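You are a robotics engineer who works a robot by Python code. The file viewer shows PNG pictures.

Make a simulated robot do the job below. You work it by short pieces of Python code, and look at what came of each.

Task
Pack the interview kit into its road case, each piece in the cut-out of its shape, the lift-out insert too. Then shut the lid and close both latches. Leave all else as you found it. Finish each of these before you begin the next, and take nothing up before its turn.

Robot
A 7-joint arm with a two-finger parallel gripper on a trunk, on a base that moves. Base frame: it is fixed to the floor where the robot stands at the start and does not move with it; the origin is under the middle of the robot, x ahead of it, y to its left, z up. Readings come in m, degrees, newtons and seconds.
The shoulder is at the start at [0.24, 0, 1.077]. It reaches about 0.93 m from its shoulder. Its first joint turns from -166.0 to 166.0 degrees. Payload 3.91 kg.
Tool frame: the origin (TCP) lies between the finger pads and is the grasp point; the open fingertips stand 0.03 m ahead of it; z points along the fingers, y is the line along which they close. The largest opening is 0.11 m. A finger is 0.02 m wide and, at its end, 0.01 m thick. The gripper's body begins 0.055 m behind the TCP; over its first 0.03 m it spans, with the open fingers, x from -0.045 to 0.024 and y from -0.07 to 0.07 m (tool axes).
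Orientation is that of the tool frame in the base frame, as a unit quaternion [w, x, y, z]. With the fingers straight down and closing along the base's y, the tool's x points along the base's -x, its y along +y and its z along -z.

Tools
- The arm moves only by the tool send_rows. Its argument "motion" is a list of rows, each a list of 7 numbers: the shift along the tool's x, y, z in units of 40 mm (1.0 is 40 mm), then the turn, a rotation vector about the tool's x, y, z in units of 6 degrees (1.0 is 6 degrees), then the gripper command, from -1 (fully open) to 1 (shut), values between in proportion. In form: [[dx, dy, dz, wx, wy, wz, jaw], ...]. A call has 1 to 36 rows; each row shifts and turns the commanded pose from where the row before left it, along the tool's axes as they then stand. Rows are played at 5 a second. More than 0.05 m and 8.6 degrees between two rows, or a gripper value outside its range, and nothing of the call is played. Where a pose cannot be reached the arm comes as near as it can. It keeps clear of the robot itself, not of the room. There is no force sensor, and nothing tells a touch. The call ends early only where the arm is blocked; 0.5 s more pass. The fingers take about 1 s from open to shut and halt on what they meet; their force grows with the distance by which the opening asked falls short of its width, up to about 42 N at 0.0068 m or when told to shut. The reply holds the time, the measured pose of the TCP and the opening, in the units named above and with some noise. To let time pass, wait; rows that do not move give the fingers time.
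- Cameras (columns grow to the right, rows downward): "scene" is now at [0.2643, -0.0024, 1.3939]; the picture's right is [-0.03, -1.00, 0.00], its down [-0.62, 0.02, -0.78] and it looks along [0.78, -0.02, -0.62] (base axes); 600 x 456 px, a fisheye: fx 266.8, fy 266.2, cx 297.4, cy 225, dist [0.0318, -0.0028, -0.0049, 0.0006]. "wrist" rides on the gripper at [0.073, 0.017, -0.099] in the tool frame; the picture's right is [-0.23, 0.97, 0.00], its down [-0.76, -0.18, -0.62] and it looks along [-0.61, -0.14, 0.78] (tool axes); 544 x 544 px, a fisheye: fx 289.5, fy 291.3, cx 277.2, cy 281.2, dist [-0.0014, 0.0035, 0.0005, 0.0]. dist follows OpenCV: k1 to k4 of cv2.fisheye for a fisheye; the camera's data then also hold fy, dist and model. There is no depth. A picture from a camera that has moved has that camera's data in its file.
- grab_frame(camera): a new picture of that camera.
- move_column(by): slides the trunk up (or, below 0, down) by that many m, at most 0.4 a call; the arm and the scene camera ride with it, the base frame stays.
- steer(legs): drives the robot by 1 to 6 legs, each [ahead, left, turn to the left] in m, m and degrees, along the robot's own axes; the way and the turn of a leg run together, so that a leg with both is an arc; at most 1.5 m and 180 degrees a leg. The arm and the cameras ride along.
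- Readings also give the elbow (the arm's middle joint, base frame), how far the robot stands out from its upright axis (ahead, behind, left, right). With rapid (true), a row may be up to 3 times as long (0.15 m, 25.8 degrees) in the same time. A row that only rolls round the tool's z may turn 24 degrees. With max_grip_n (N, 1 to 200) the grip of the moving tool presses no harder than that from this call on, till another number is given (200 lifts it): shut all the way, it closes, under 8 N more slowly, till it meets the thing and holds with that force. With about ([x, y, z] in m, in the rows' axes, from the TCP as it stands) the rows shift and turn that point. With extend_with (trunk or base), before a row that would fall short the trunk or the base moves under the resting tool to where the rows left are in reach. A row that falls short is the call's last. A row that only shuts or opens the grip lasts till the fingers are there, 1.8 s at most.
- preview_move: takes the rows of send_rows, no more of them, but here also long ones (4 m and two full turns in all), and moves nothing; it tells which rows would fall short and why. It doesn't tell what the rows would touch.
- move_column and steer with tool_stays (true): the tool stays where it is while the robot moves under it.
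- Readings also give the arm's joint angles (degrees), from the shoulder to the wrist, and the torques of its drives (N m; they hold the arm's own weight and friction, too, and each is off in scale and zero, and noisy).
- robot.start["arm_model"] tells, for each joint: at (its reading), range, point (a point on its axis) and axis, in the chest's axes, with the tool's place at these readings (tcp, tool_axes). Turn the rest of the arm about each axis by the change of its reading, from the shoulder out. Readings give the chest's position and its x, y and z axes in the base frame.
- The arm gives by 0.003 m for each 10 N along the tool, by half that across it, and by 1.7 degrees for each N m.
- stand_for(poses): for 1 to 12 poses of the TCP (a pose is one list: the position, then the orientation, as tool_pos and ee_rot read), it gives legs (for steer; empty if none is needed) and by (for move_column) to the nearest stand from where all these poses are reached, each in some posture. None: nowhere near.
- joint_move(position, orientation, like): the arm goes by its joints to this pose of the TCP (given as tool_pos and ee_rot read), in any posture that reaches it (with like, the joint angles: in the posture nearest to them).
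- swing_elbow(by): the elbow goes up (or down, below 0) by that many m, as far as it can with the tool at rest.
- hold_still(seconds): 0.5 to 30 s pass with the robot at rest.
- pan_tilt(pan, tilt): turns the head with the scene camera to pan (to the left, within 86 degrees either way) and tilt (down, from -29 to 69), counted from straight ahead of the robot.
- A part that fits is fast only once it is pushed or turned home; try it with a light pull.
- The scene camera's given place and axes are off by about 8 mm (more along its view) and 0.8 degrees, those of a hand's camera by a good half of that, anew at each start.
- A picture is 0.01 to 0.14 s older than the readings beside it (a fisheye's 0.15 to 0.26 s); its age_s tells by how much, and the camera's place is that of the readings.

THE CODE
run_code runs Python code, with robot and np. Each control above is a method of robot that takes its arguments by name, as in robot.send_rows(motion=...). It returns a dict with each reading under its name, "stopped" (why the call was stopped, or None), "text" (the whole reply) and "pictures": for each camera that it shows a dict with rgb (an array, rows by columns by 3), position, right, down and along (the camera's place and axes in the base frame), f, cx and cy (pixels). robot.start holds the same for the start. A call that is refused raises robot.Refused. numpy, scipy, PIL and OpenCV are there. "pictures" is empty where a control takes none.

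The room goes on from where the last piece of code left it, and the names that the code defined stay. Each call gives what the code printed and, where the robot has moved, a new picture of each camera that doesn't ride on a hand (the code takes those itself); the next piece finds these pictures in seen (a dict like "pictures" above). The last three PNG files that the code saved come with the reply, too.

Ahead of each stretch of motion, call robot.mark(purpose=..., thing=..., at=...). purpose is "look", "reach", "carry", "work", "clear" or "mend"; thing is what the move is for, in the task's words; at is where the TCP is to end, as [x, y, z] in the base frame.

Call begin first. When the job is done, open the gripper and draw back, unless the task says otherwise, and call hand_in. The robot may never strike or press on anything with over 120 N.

Request:
begin()

```text
The code runs in /workdir/runs/start0.
time: 0.0
tool_pos: [0.5186, 0.3096, 0.9652]
ee_rot: [0.0, 0.0, 1.0, -0.001]
width: 0.1098
joint angles: [-106.4, 89.1, 74.8, 118.9, 83.3, 103.8, 166.9]
joint torques: [1.55, 17.46, -11.27, -0.14, 0.16, -0.09, -0.13]
elbow: [0.1757, 0.3583, 1.084]
trunk travel left (down, up): [-0.592, 0.091]
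robot x, y, heading: [0.0043, -0.0043, 0.2]
stands out: [0.563, 0.34, 0.414, 0.34]
chest position: [0.1401, 0.0008, 1.0773]
chest axes: [[1.0, 0.0, 0.0], [0.0, 1.0, 0.0], [0.0, 0.0, 1.0]]
head pan, tilt: [-1.5, 38.4]
at 0 s; pictures: scene
```

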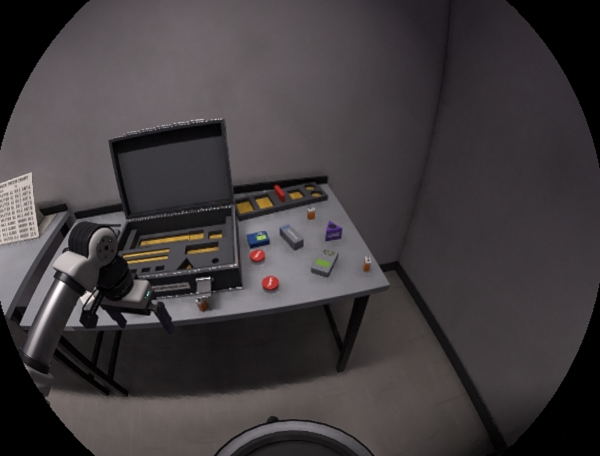

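```python
from PIL import Image
import cv2, json
print({k:(v if k!='pictures' else list(v.keys())) for k,v in robot.start.items()})
s=robot.grab_frame(camera='scene'); w=robot.grab_frame(camera='wrist')
print(s.keys())
p=s['pictures']['scene']; print({k:v for k,v in p.items() if k!='rgb'})
pw=w['pictures']['wrist']; print({k:v for k,v in pw.items() if k!='rgb'})
im=Image.fromarray(p['rgb'])
im.crop((90,100,400,340)).resize((1240,960),Image.LANCZOS).save('a.png')
Image.fromarray(pw['rgb']).resize((1088,1088),Image.LANCZOS).save('b.png')
```

```text
{'stopped': None, 'text': 'time: 0.0\ntool_pos: [0.5186, 0.3096, 0.9652]\nee_rot: [0.0, 0.0, 1.0, -0.001]\nwidth: 0.1098\njoint angles: [-106.4, 89.1, 74.8, 118.9, 83.3, 103.8, 166.9]\njoint torques: [1.55, 17.46, -11.27, -0.14, 0.16, -0.09, -0.13]\nelbow: [0.1757, 0.3583, 1.084]\ntrunk travel left (down, up): [-0.592, 0.091]\nrobot x, y, heading: [0.0043, -0.0043, 0.2]\nstands out: [0.563, 0.34, 0.414, 0.34]\nchest position: [0.1401, 0.0008, 1.0773]\nchest axes: [[1.0, 0.0, 0.0], [0.0, 1.0, 0.0], [0.0, 0.0, 1.0]]\nhead pan, tilt: [-1.5, 38.4]', 'time': 0.0, 'tool_pos': [0.5186, 0.3096, 0.9652], 'ee_rot': [0.0, 0.0, 1.0, -0.001], 'width': 0.1098, 'joint angles': [-106.4, 89.1, 74.8, 118.9, 83.3, 103.8, 166.9], 'joint torques': [1.55, 17.46, -11.27, -0.14, 0.16, -0.09, -0.13], 'elbow': [0.1757, 0.3583, 1.084], 'trunk travel left (down, up)': [-0.592, 0.091], 'robot x, y, heading': [0.0043, -0.0043, 0.2], 'stands out': [0.563, 0.34, 0.414, 0.34], 'chest position': [0.1401, 0.0008, 1.0773], 'chest axes': [[1.0, 0.0, 0.0], [0.0, 1.0, 0.0], [0.0, 0.0, 1.0]], 'head pan, tilt': [-1.5, 38.4], 'pictures': ['scene', 'wrist'], 'arm_model': {'at': [-106.42, 89.08, 74.76, 118.85, 83.33, 103.76, 166.88], 'range': [[-164.0, 164.0], [-66.0, 124.0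], [-147.0, 147.0], [2.0, 147.0], [-164.0, 164.0], [-115.0, 115.0], [-172.0, 172.0]], 'point': [[0.1, 0.0, 0.1], [0.1, 0.0, 0.0], [0.0695, 0.1036, -0.0017], [0.0309, 0.355, 0.0035], [0.1468, 0.364, 0.0349], [0.3784, 0.3101, 0.0931], [0.3784, 0.3101, 0.0231]], 'axis': [[0.0, 0.0, -1.0], [0.9592, 0.2827, 0.0], [-0.2827, 0.9591, -0.016], [0.2565, 0.0595, -0.9647], [0.946, -0.2203, 0.238], [0.2269, 0.9739, 0.0], [0.0, 0.0, -1.0]], 'slides': [False, False, False, False, False, False, False], 'tcp': [0.3784, 0.3101, -0.1119], 'tool_axes': [[-1.0, -0.0001, 0.0], [-0.0001, 1.0, 0.0], [0.0, 0.0, -1.0]]}}
dict_keys(['stopped', 'text', 'taken', 'pictures'])
{'position': array([ 0.2643, -0.0024,  1.3939]), 'right': array([-0.026 , -0.9997,  0.    ]), 'down': array([-0.6208,  0.0162, -0.7838]), 'along': array([ 0.7835, -0.0204, -0.621 ]), 'f': 266.8, 'cx': 297.4, 'cy': 225.0, 'fy': 266.2, 'dist': array([ 0.0318, -0.0028, -0.0049,  0.0006]), 'model': 'fisheye', 'age_s': 0.188}
{'position': array([0.4455, 0.3269, 1.0632]), 'right': array([ 2.281e-01,  9.737e-01, -5.000e-04]), 'down': array([ 0.7606, -0.1779,  0.6243]), 'along': array([ 0.6079, -0.1428, -0.7811]), 'f': 289.5, 'cx': 277.2, 'cy': 281.2, 'fy': 291.3, 'dist': array([-0.0014,  0.0035,  0.0005,  0.    ]), 'model': 'fisheye', 'age_s': 0.18}
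at 0 s; pictures: a.png, b.png
```

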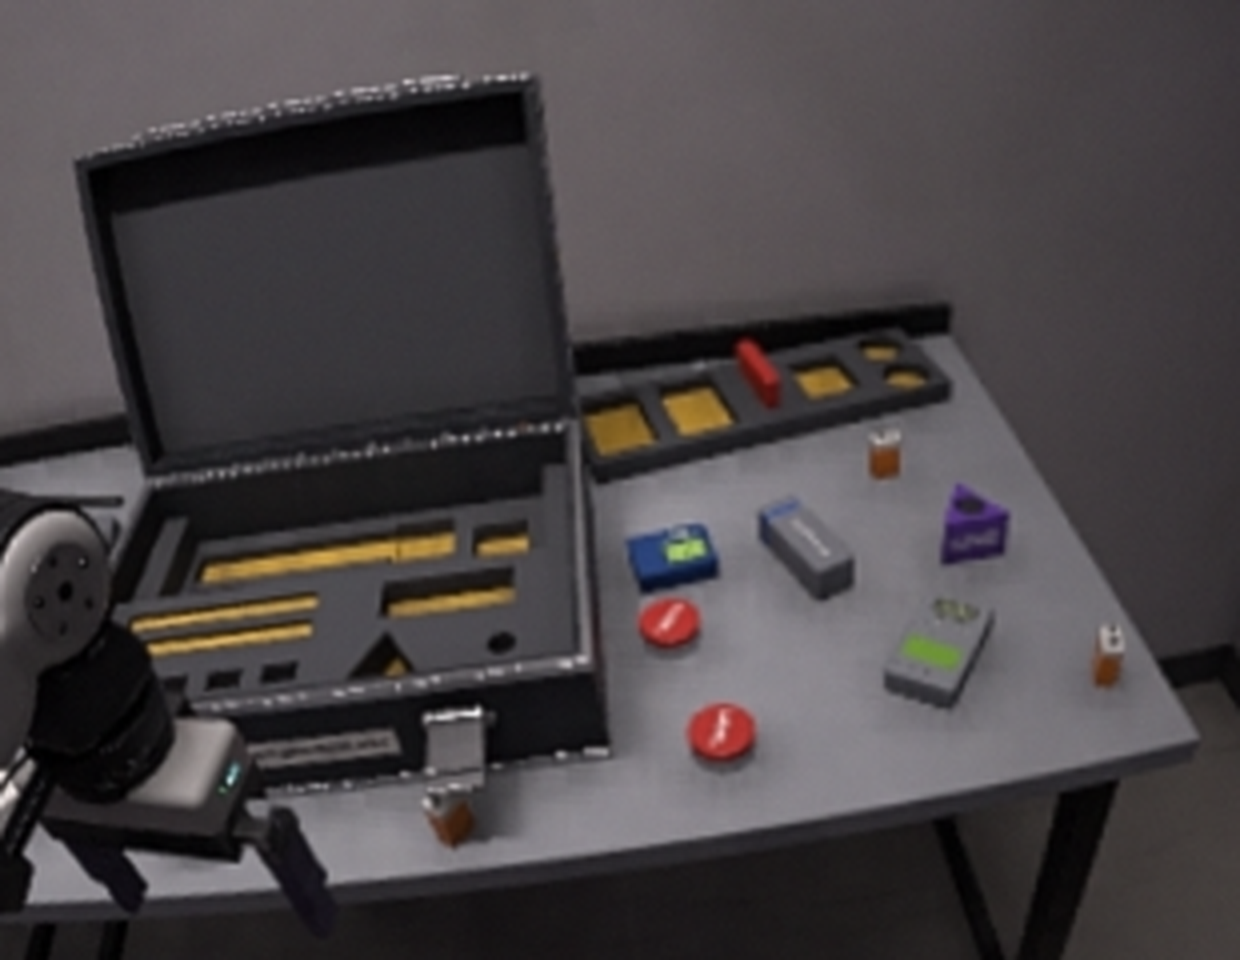

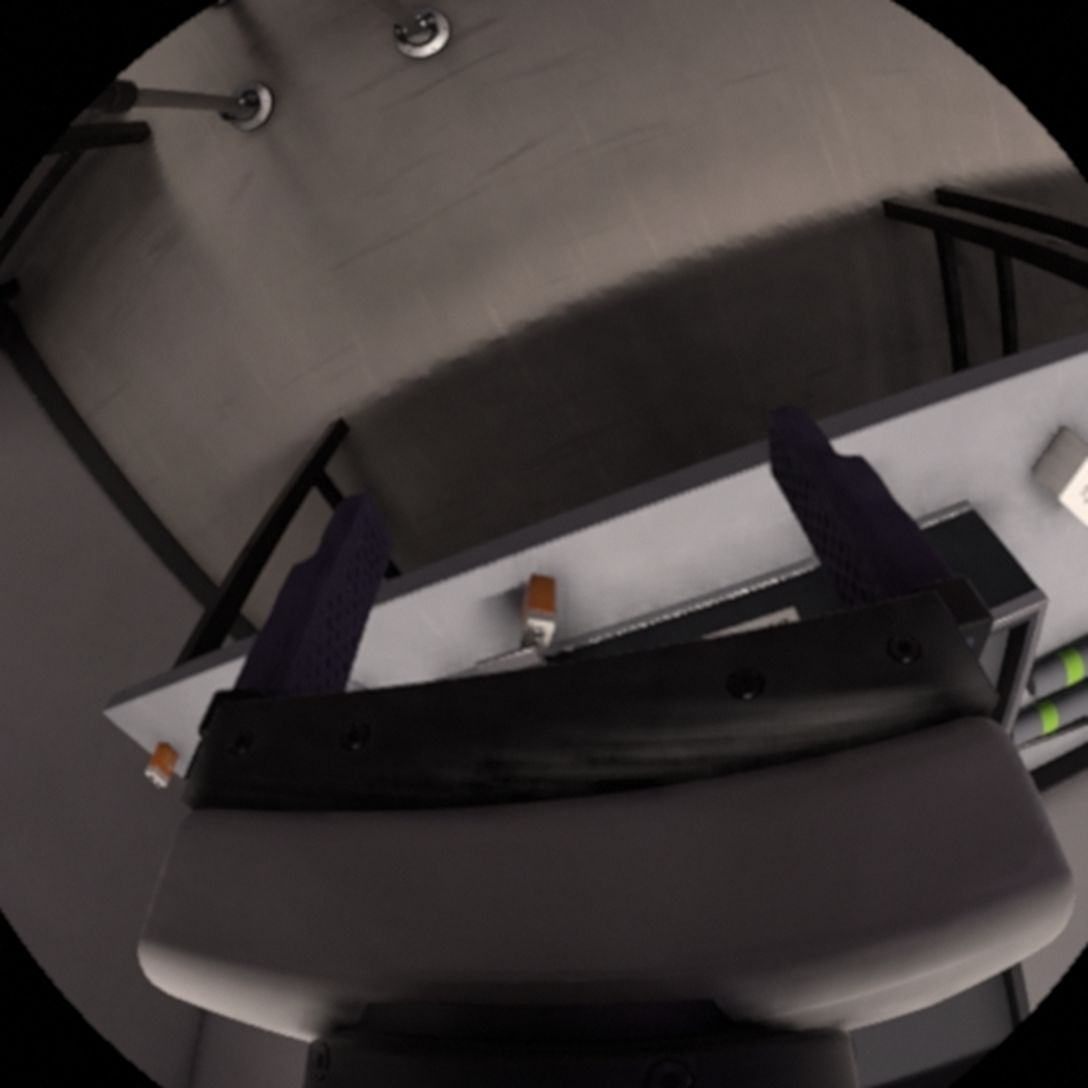

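```python
from scipy.spatial.transform import Rotation as Rot
np.set_printoptions(precision=4,suppress=True,linewidth=150)
def ray(p,u,v):
    x=(u-p['cx'])/p['f']; y=(v-p['cy'])/p.get('fy',p['f'])
    td=np.hypot(x,y); k=p['dist']; t=td
    for _ in range(20):
        t=td/(1+k[0]*t**2+k[1]*t**4+k[2]*t**6+k[3]*t**8)
    s=np.sin(t)/td if td>1e-9 else 1
    d=x*s*np.array(p['right'])+y*s*np.array(p['down'])+np.cos(t)*np.array(p['along'])
    return d/np.linalg.norm(d)
def proj(p,P):
    P=np.asarray(P,float); d=P-np.array(p['position'])
    x=d@np.array(p['right']);y=d@np.array(p['down']);z=d@np.array(p['along'])
    r=np.hypot(x,y); t=np.arctan2(r,z);k=p['dist']
    td=t*(1+k[0]*t**2+k[1]*t**4+k[2]*t**6+k[3]*t**8)
    s=td/np.maximum(r,1e-12)
    return np.stack([p['cx']+p['f']*x*s,p['cy']+p.get('fy',p['f'])*y*s],-1)
def atz(p,u,v,z):
    d=ray(p,u,v);o=np.array(p['position']);return o+d*(z-o[2])/d[2]
def tri(obs):
    A=np.zeros((3,3));b=np.zeros(3)
    for p,u,v in obs:
        d=ray(p,u,v);M=np.eye(3)-np.outer(d,d);A+=M;b+=M@np.array(p['position'])
    X=np.linalg.solve(A,b)
    return X,[np.round(proj(p,X)-[u,v],1).tolist() for p,u,v in obs]
def grab(cam,n=1):
    acc=None
    for i in range(n):
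        p=robot.grab_frame(camera=cam)['pictures'][cam]
        acc=p['rgb'].astype(float) if acc is None else acc+p['rgb']
    p=dict(p);p['rgb']=np.clip(acc/n+.5,0,255).astype(np.uint8);return p
def crop(p,box,name,sc=4,gam=1.0,grid=20):
    x0,y0,x1,y1=box
    a=(255*(p['rgb']/255.)**gam).astype(np.uint8)
    im=np.array(Image.fromarray(a).crop(box).resize(((x1-x0)*sc,(y1-y0)*sc),Image.BICUBIC))
    if grid:
        for u in range((x0//grid+1)*grid,x1,grid):
            X=int((u-x0+.5)*sc);cv2.line(im,(X,0),(X,8),(0,255,255),1);cv2.putText(im,str(u),(X-12,20),0,.4,(0,255,255),1)
        for v in range((y0//grid+1)*grid,y1,grid):
            Y=int((v-y0+.5)*sc);cv2.line(im,(0,Y),(8,Y),(0,255,255),1);cv2.putText(im,str(v),(10,Y+4),0,.4,(0,255,255),1)
    Image.fromarray(im).save(name);return im
S0=grab('scene',6);W0=grab('wrist',4)
crop(S0,(0,140,200,400),'a.png',4,.7)
crop(S0,(220,170,400,320),'b.png',7,.8)
# triangulate battery base
print(tri([(S0,90+453/4-.5,100+842/4-.5),(W0,541/2-.5,577/2-.5)]))
print(tri([(S0,90+1196/4-.5,100+738/4-.5),(W0,105/2-.5,712/2-.5)]))
```

```text
(array([0.6817, 0.2595, 0.763 ]), [[-0.3, -1.8], [-1.4, -3.6]])
(array([ 0.7714, -0.3009,  0.7574]), [[-0.5, -2.2], [-1.0, -2.8]])
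at 0 s; pictures: a.png, b.png
```

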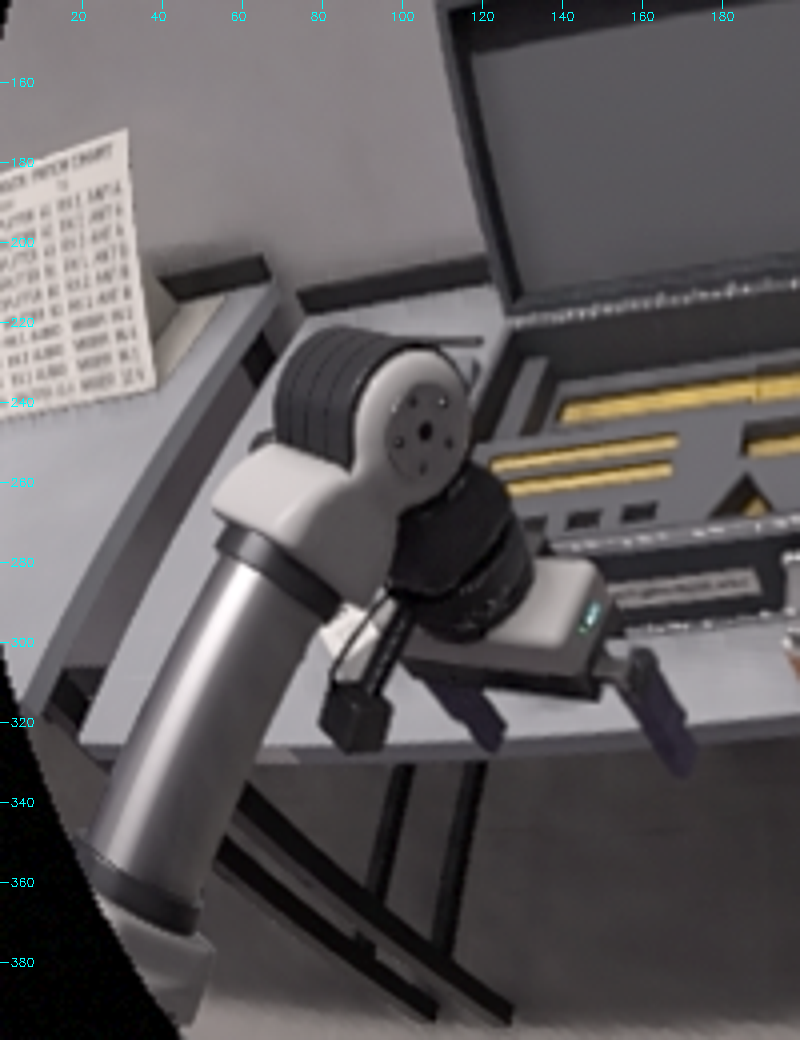

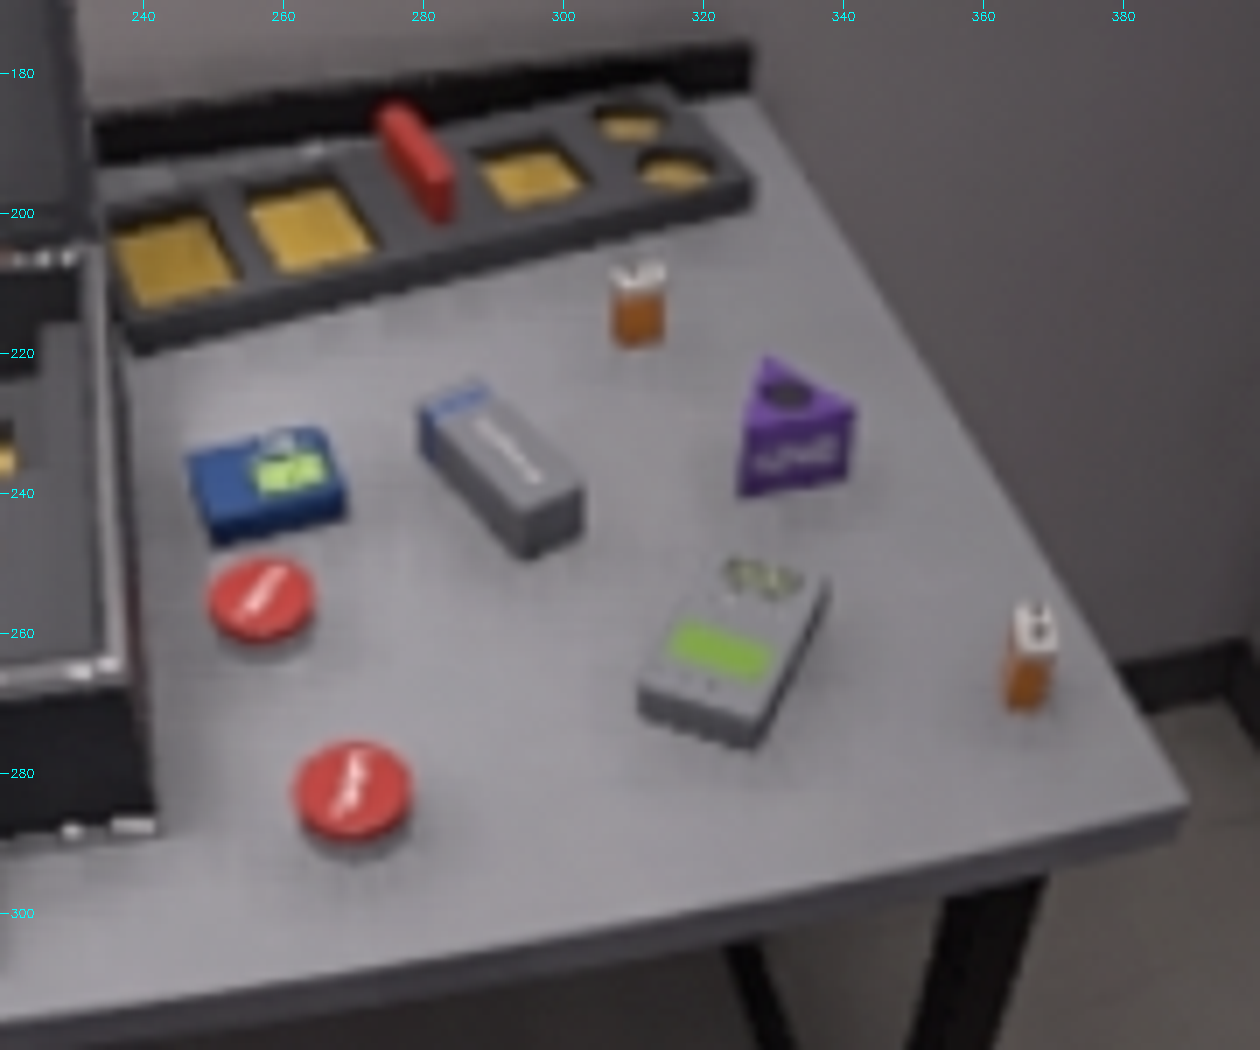

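```python
def ortho(p,z,xr,yr,res,name=None,gam=.8,grid=0.1):
    # image: up=+x, left=+y
    xs=np.arange(xr[1],xr[0],-res);ys=np.arange(yr[1],yr[0],-res)
    X,Y=np.meshgrid(xs,ys,indexing='ij');P=np.stack([X,Y,np.full_like(X,z)],-1)
    uv=proj(p,P).astype(np.float32)
    a=(255*(p['rgb']/255.)**gam).astype(np.uint8)
    im=cv2.remap(a,uv[...,0],uv[...,1],cv2.INTER_CUBIC)
    if name:
        o=im.copy()
        if grid:
            for x in np.arange(np.ceil(xr[0]/grid)*grid,xr[1],grid):
                r=int(round((xr[1]-x)/res));cv2.line(o,(0,r),(12,r),(0,255,255),1);cv2.putText(o,'%.2f'%x,(14,r+4),0,.4,(0,255,255),1)
                for y in np.arange(np.ceil(yr[0]/grid)*grid,yr[1],grid):
                    c=int(round((yr[1]-y)/res));cv2.circle(o,(c,r),1,(0,255,255),-1)
            for y in np.arange(np.ceil(yr[0]/grid)*grid,yr[1],grid):
                c=int(round((yr[1]-y)/res));cv2.line(o,(c,0),(c,12),(0,255,255),1);cv2.putText(o,'%.2f'%y,(c-14,24),0,.4,(0,255,255),1)
        Image.fromarray(o).save(name)
    return im
ortho(S0,.755,(0.4,1.5),(-.45,1.2),.00125,'a.png');
crop(S0,(110,190,250,320),'b.png',8,.6);
crop(W0,(380,130,544,450),'c.png',4,.7);
```

```text
at 0 s; pictures: a.png, b.png, c.png
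```

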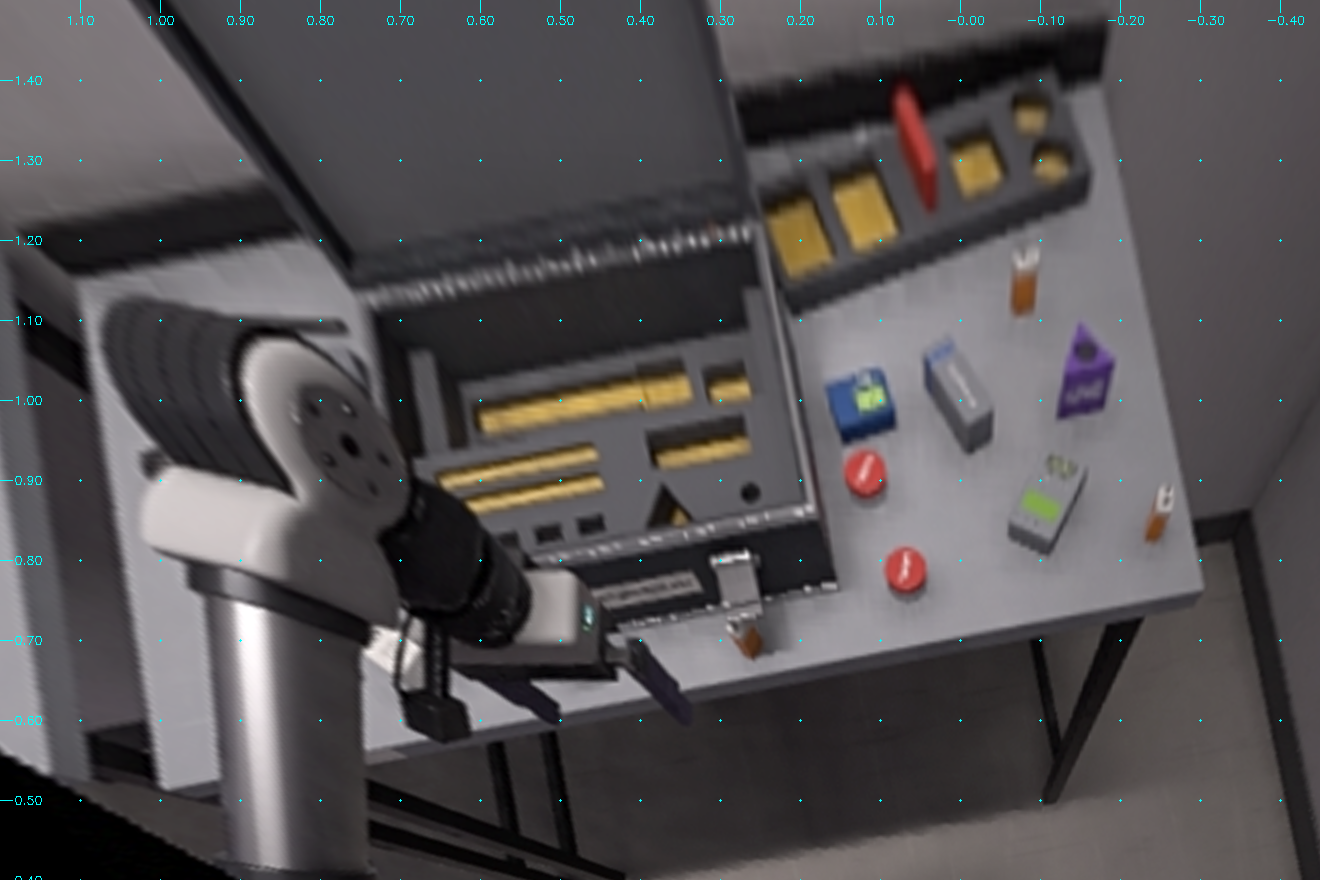

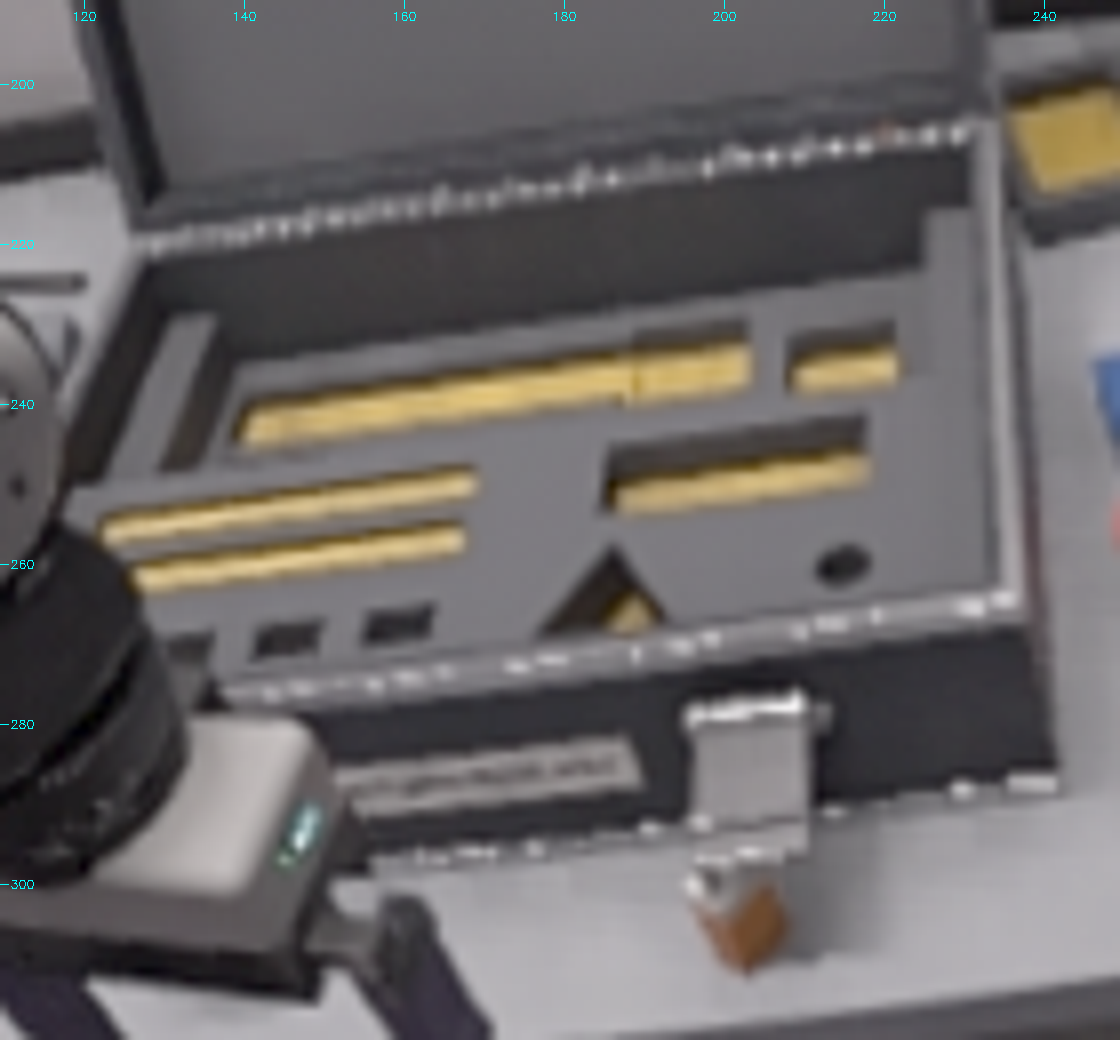

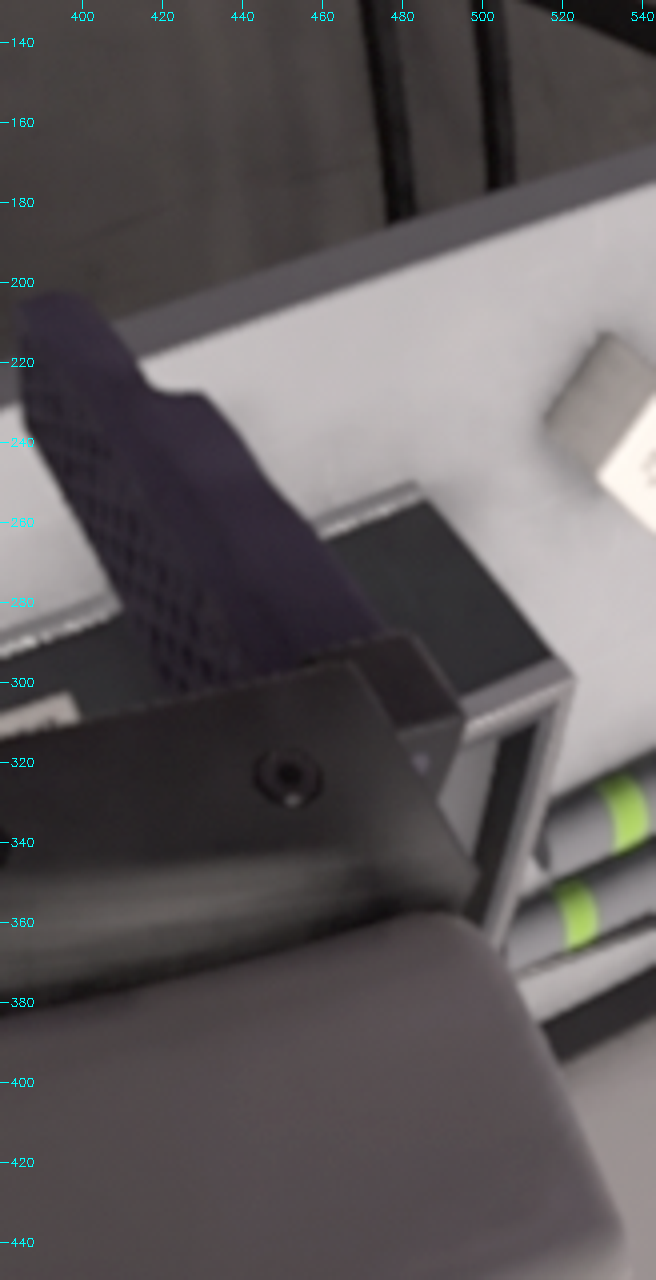

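```python
for uv in [(210,17),(123,52),(60,47),(75,64),(170,212),(443,103)]: print(uv,atz(W0,*uv,0.0))
crop(W0,(0,0,300,140),'a.png',4,.7);
ortho(W0,0,(-0.2,1.2),(-.9,1.2),.002,'b.png');
for uv in [(389.5,283.5),(220,315),(21,325),(327,183)]: print(uv,atz(S0,*uv,.755))
print(robot.stand_for(poses=[[1.33,-0.07,0.80,0,0,1,0],[0.95,0.9,0.80,0,0,1,0],[0.82,-0.24,0.80,0,0,1,0]]))
```

```text
(210, 17) [0.1357 0.1698 0.    ]
(123, 52) [ 0.1282 -0.1676  0.    ]
(60, 47) [-0.048  -0.4258  0.    ]
(75, 64) [ 0.0633 -0.3813  0.    ]
(170, 212) [ 0.8123 -0.2201  0.    ]
(443, 103) [0.5817 0.9378 0.    ]
(389.5, 283.5) [ 0.7661 -0.3052  0.755 ]
(220, 315) [0.6662 0.2057 0.755 ]
(21, 325) [0.516  0.9855 0.755 ]
(327, 183) [ 1.3975 -0.1765  0.755 ]
{'stopped': None, 'text': 'legs: None\nby: None', 'legs': None, 'by': None, 'pictures': {}}
at 0 s; pictures: scene, a.png, b.png
```

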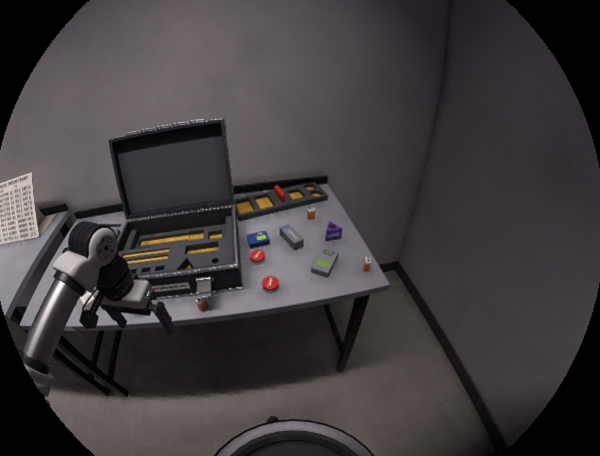

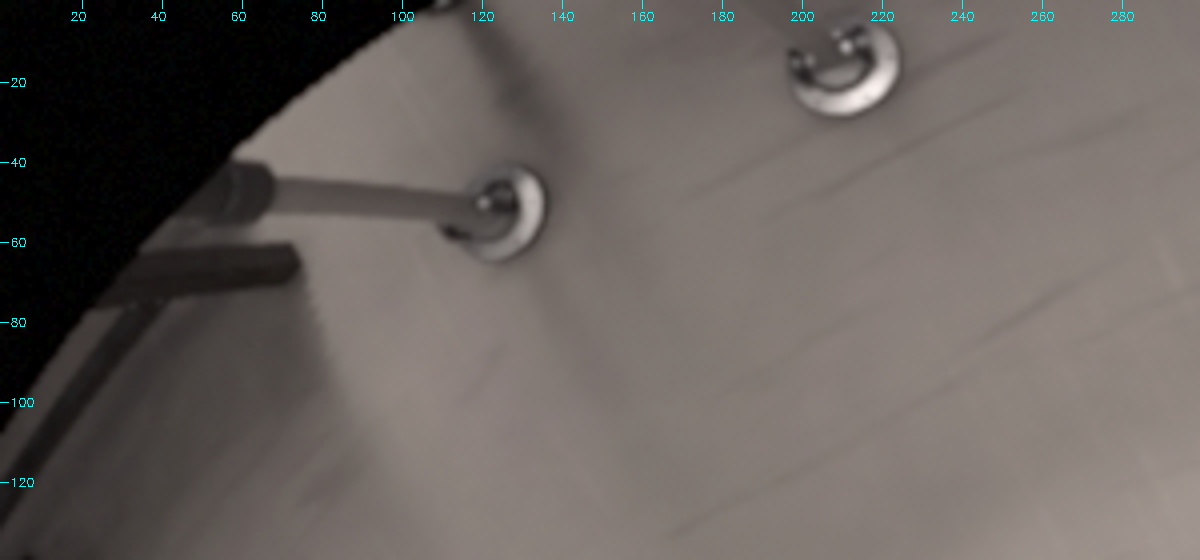

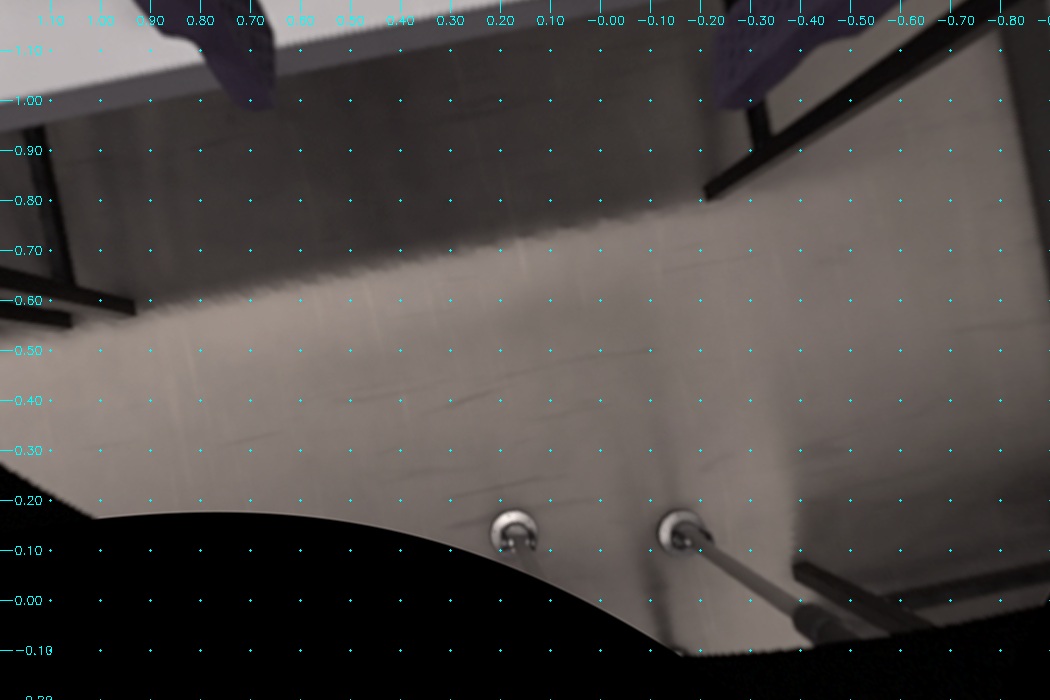

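```python
robot.mark(purpose='reach',thing='microphones left of the road case',at=[0.67,0.807,0.965])
r=robot.steer(legs=[[0.2574,0.380,11.0]])
print(r['text'])
r=robot.pan_tilt(pan=0,tilt=52)
print(r['text'])
S1=grab('scene',6);W1=grab('wrist',4)
crop(S1,(60,60,540,400),'a.png',3,.7);
crop(W1,(0,0,544,544),'b.png',2,.7);
```

```text
time: 3.3
tool_pos: [0.6724, 0.7957, 0.9646]
ee_rot: [-0.001, -0.091, 0.996, 0.0]
width: 0.1098
joint angles: [-106.4, 89.1, 74.8, 118.8, 83.3, 103.8, 166.9]
joint torques: [1.44, 17.87, -10.94, 0.24, 0.16, -0.04, -0.18]
elbow: [0.3221, 0.7758, 1.0787]
trunk travel left (down, up): [-0.592, 0.091]
robot x, y, heading: [0.2197, 0.397, 10.6]
stands out: [0.564, 0.34, 0.414, 0.34]
chest position: [0.3568, 0.4213, 1.0756]
chest axes: [[0.9833, 0.1818, -0.0003], [-0.1818, 0.9833, -0.0006], [0.0002, 0.0007, 1.0]]
head pan, tilt: [-1.5, 38.4]
time: 4.5
tool_pos: [0.6718, 0.7947, 0.965]
ee_rot: [-0.001, -0.091, 0.996, 0.001]
width: 0.1098
joint angles: [-106.4, 89.1, 74.8, 118.8, 83.3, 103.8, 166.9]
joint torques: [1.51, 17.32, -11.07, 0.07, 0.19, -0.04, -0.15]
elbow: [0.3221, 0.7758, 1.0787]
trunk travel left (down, up): [-0.592, 0.091]
robot x, y, heading: [0.2196, 0.3966, 10.6]
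stands out: [0.563, 0.34, 0.414, 0.34]
chest position: [0.3558, 0.4197, 1.0763]
chest axes: [[0.9833, 0.1817, 0.0], [-0.1817, 0.9833, 0.0], [0.0, 0.0, 1.0]]
head pan, tilt: [0.1, 52.0]
at 4 s; pictures: scene, a.png, b.png
```

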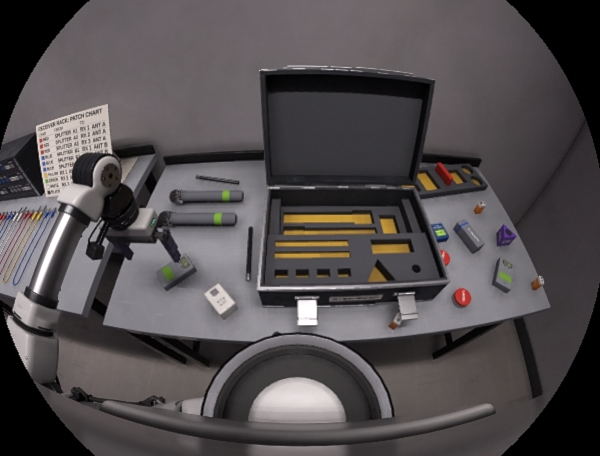

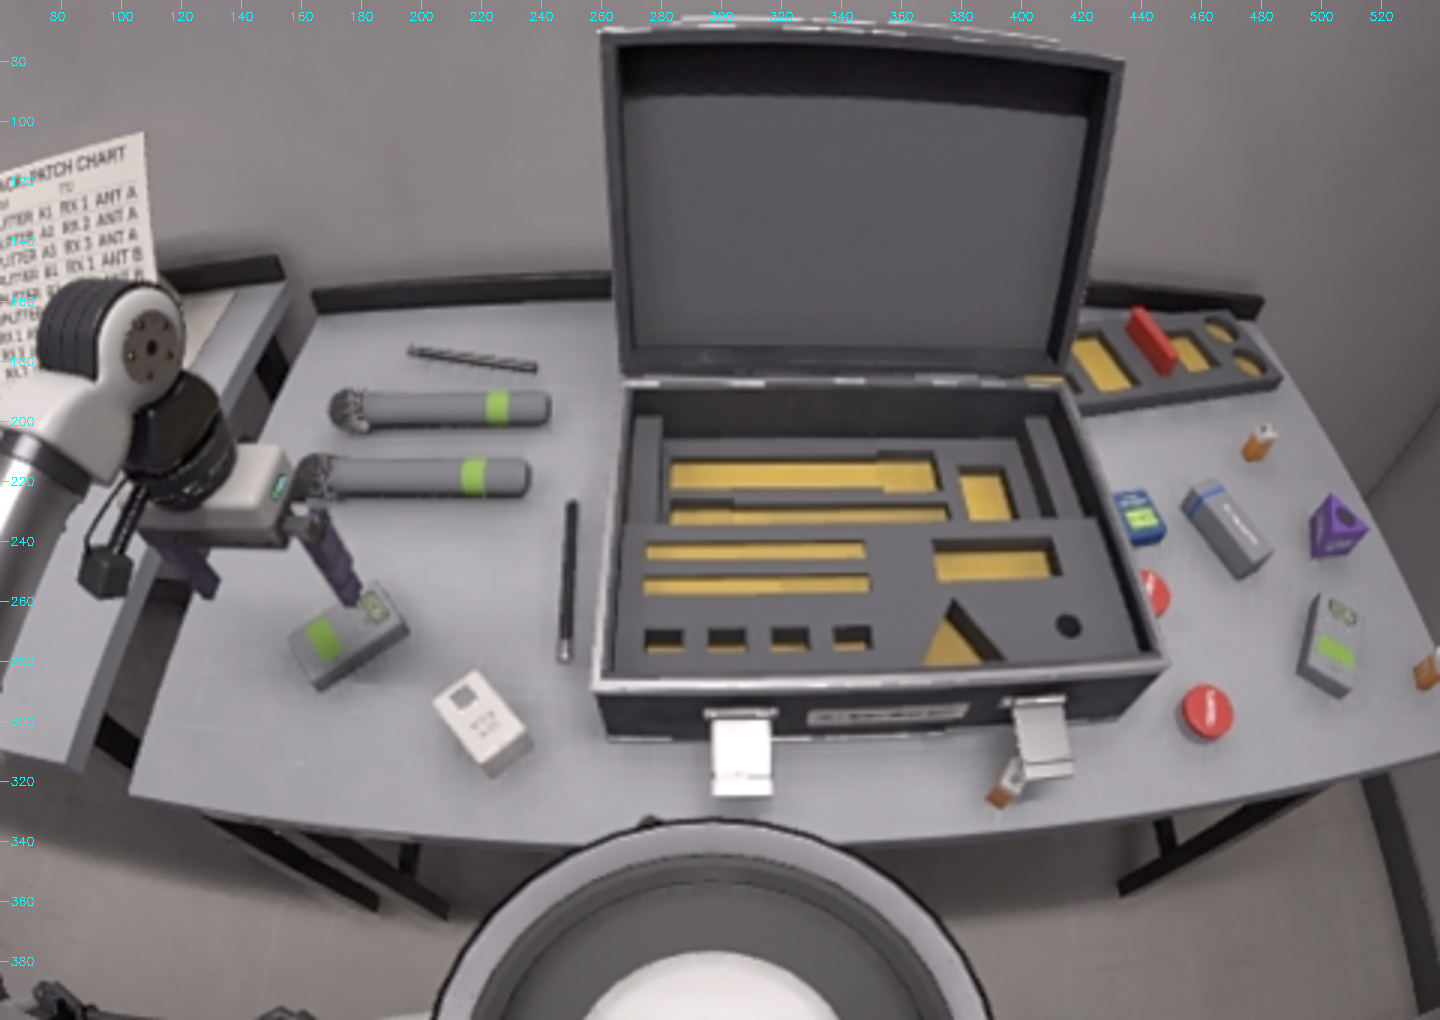

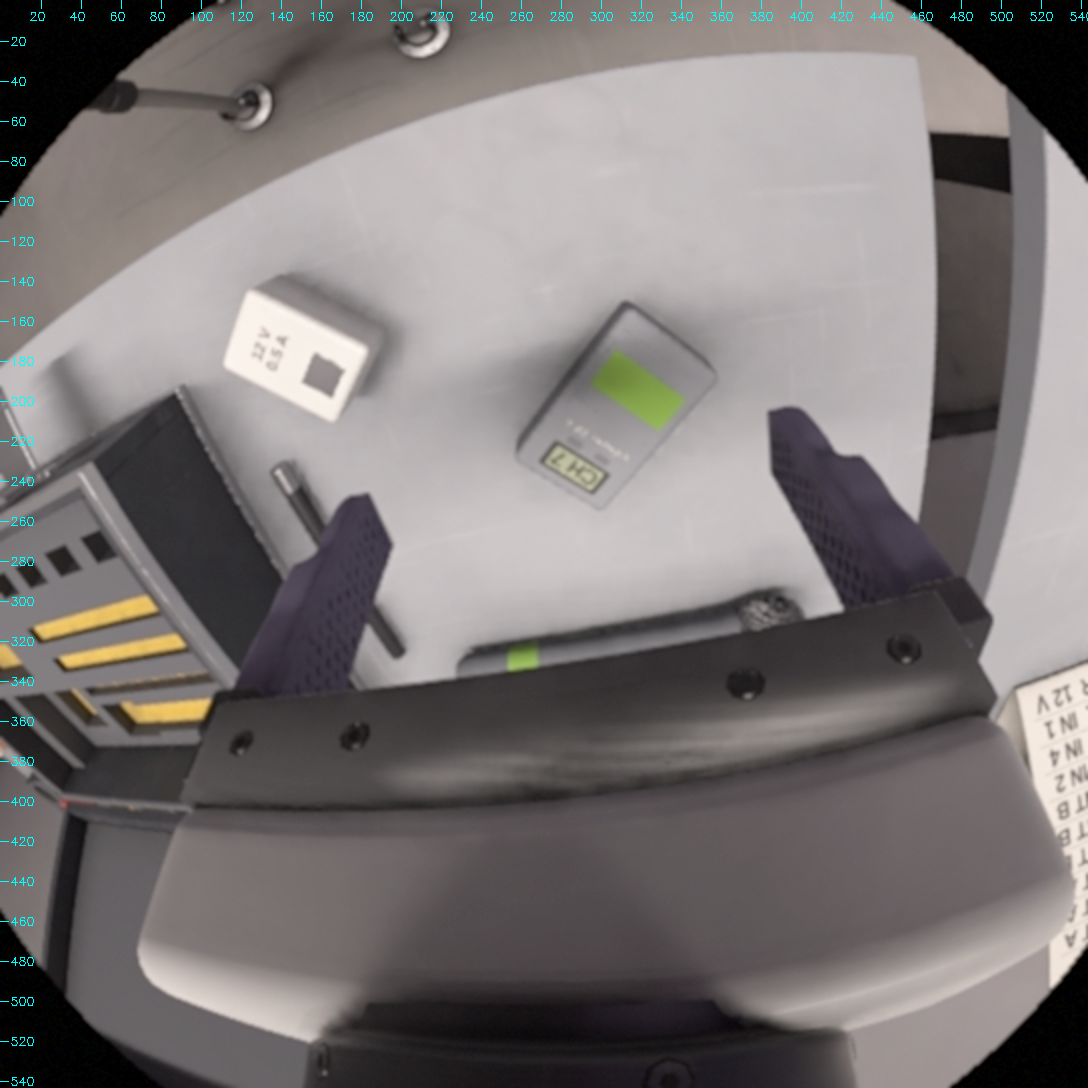

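```python
TH=np.radians(11.0);O=np.array([0.766,-0.305,0])
RT=np.array([[np.cos(TH),-np.sin(TH),0],[np.sin(TH),np.cos(TH),0],[0,0,1]])
def T2B(P): return np.asarray(P,float)@RT.T+O
def B2T(P): return (np.asarray(P,float)-O)@RT
def orthoT(p,z,xr,yr,res,name=None,gam=.8,grid=0.05):
    q=dict(p);q['position']=B2T(p['position'])
    for k in('right','down','along'):q[k]=np.array(p[k])@RT
    return ortho(q,z,xr,yr,res,name,gam,grid)
orthoT(S1,.755,(-.05,.75),(-.05,1.45),.001,'a.png',grid=.1);
crop(S1,(250,170,460,340),'b.png',6,.7);
crop(S1,(400,140,560,320),'c.png',6,.7);
```

```text
at 4 s; pictures: a.png, b.png, c.png
```

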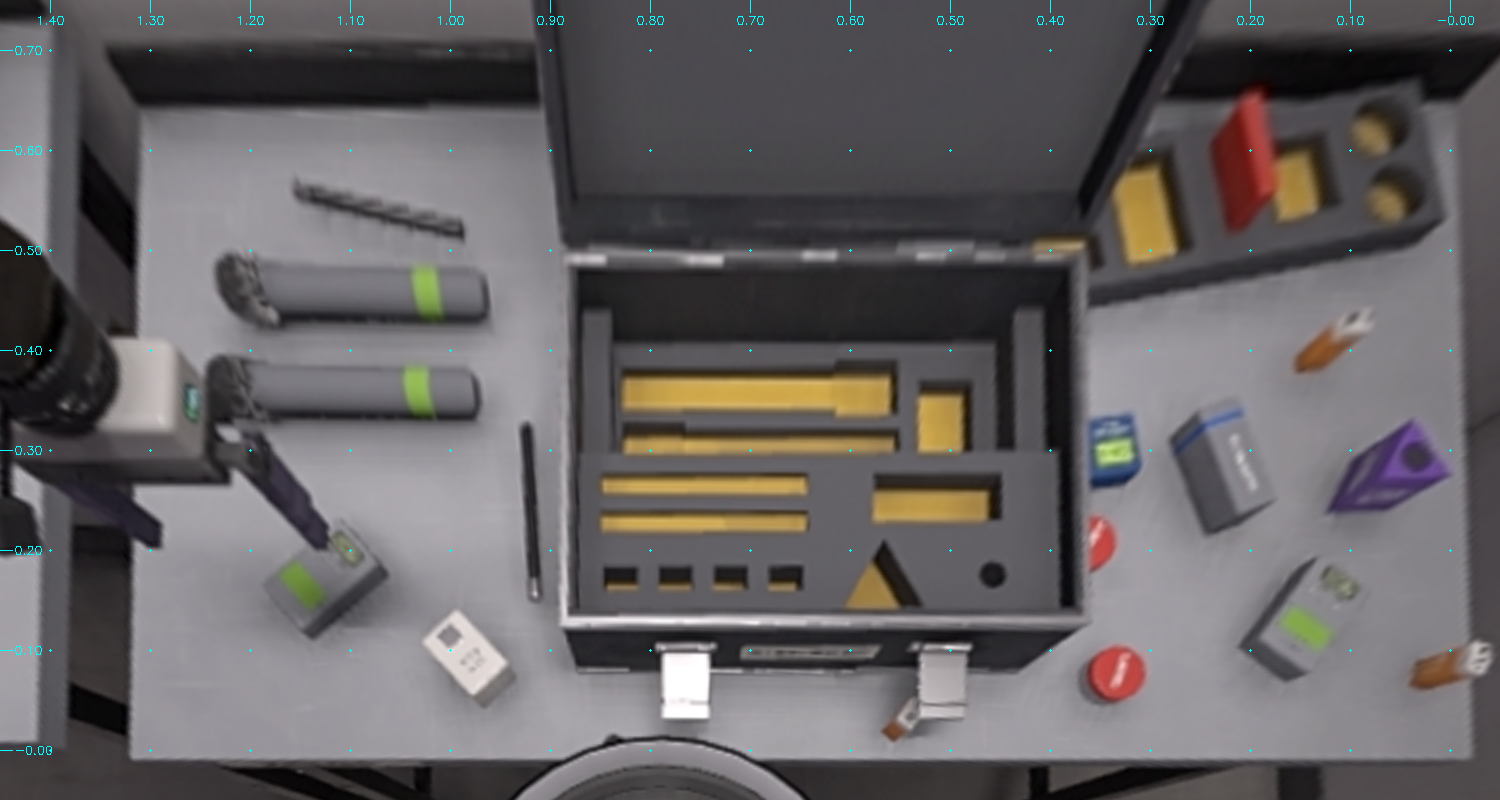

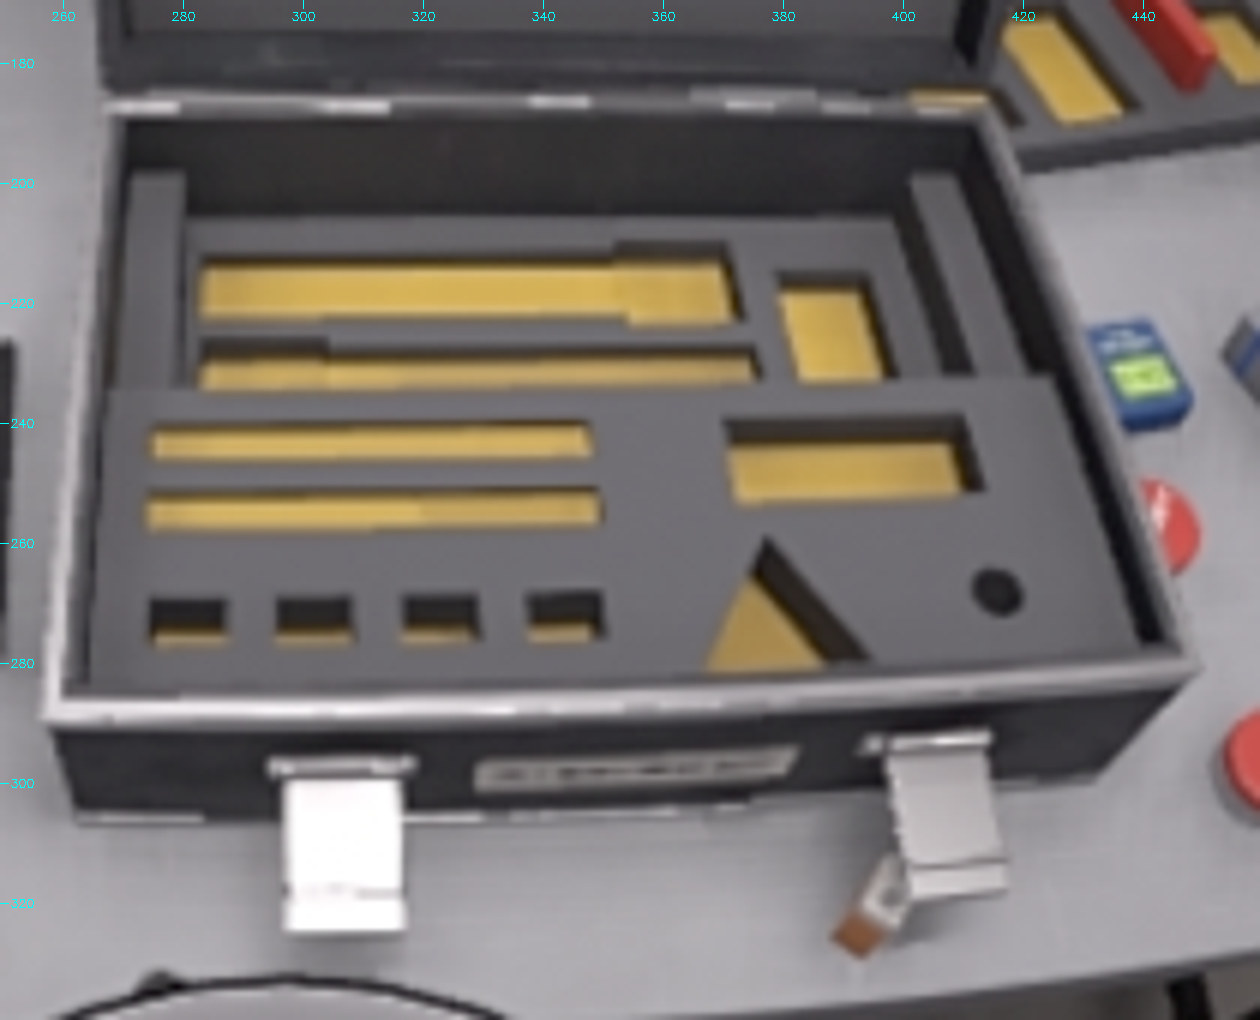

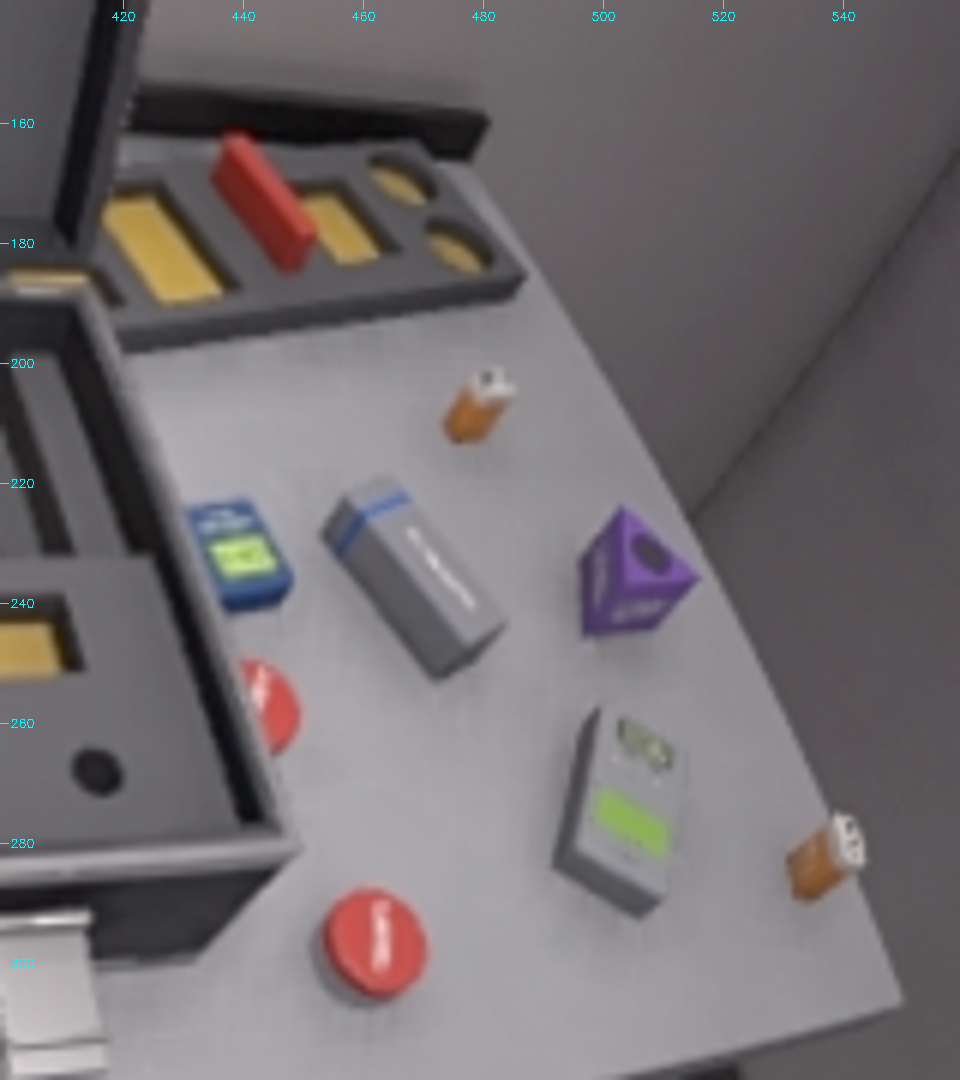

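```python
S1=grab('scene',12)
crop(S0,(200,170,300,225),'a.png',12,.7,10);
crop(S1,(250,150,450,210),'b.png',7,.6,10);
crop(W1,(0,330,130,480),'c.png',7,.7,10);
print(B2T(atz(S0,220.5,206,.78)),B2T(atz(S0,264.5,190.5,.79)),B2T(atz(W1,31,401,.79)))
print(B2T(tri([(S0,220.5,206),(W1,31,401)])[0]),tri([(S0,220.5,206),(W1,31,401)])[1])
```

```text
[0.5171 0.5124 0.78  ] [0.5804 0.3164 0.79  ] [0.5616 0.1309 0.79  ]
[0.3674 0.4934 0.885 ] [[-0.4, -2.0], [-0.2, -3.2]]
at 4 s; pictures: a.png, b.png, c.png
```

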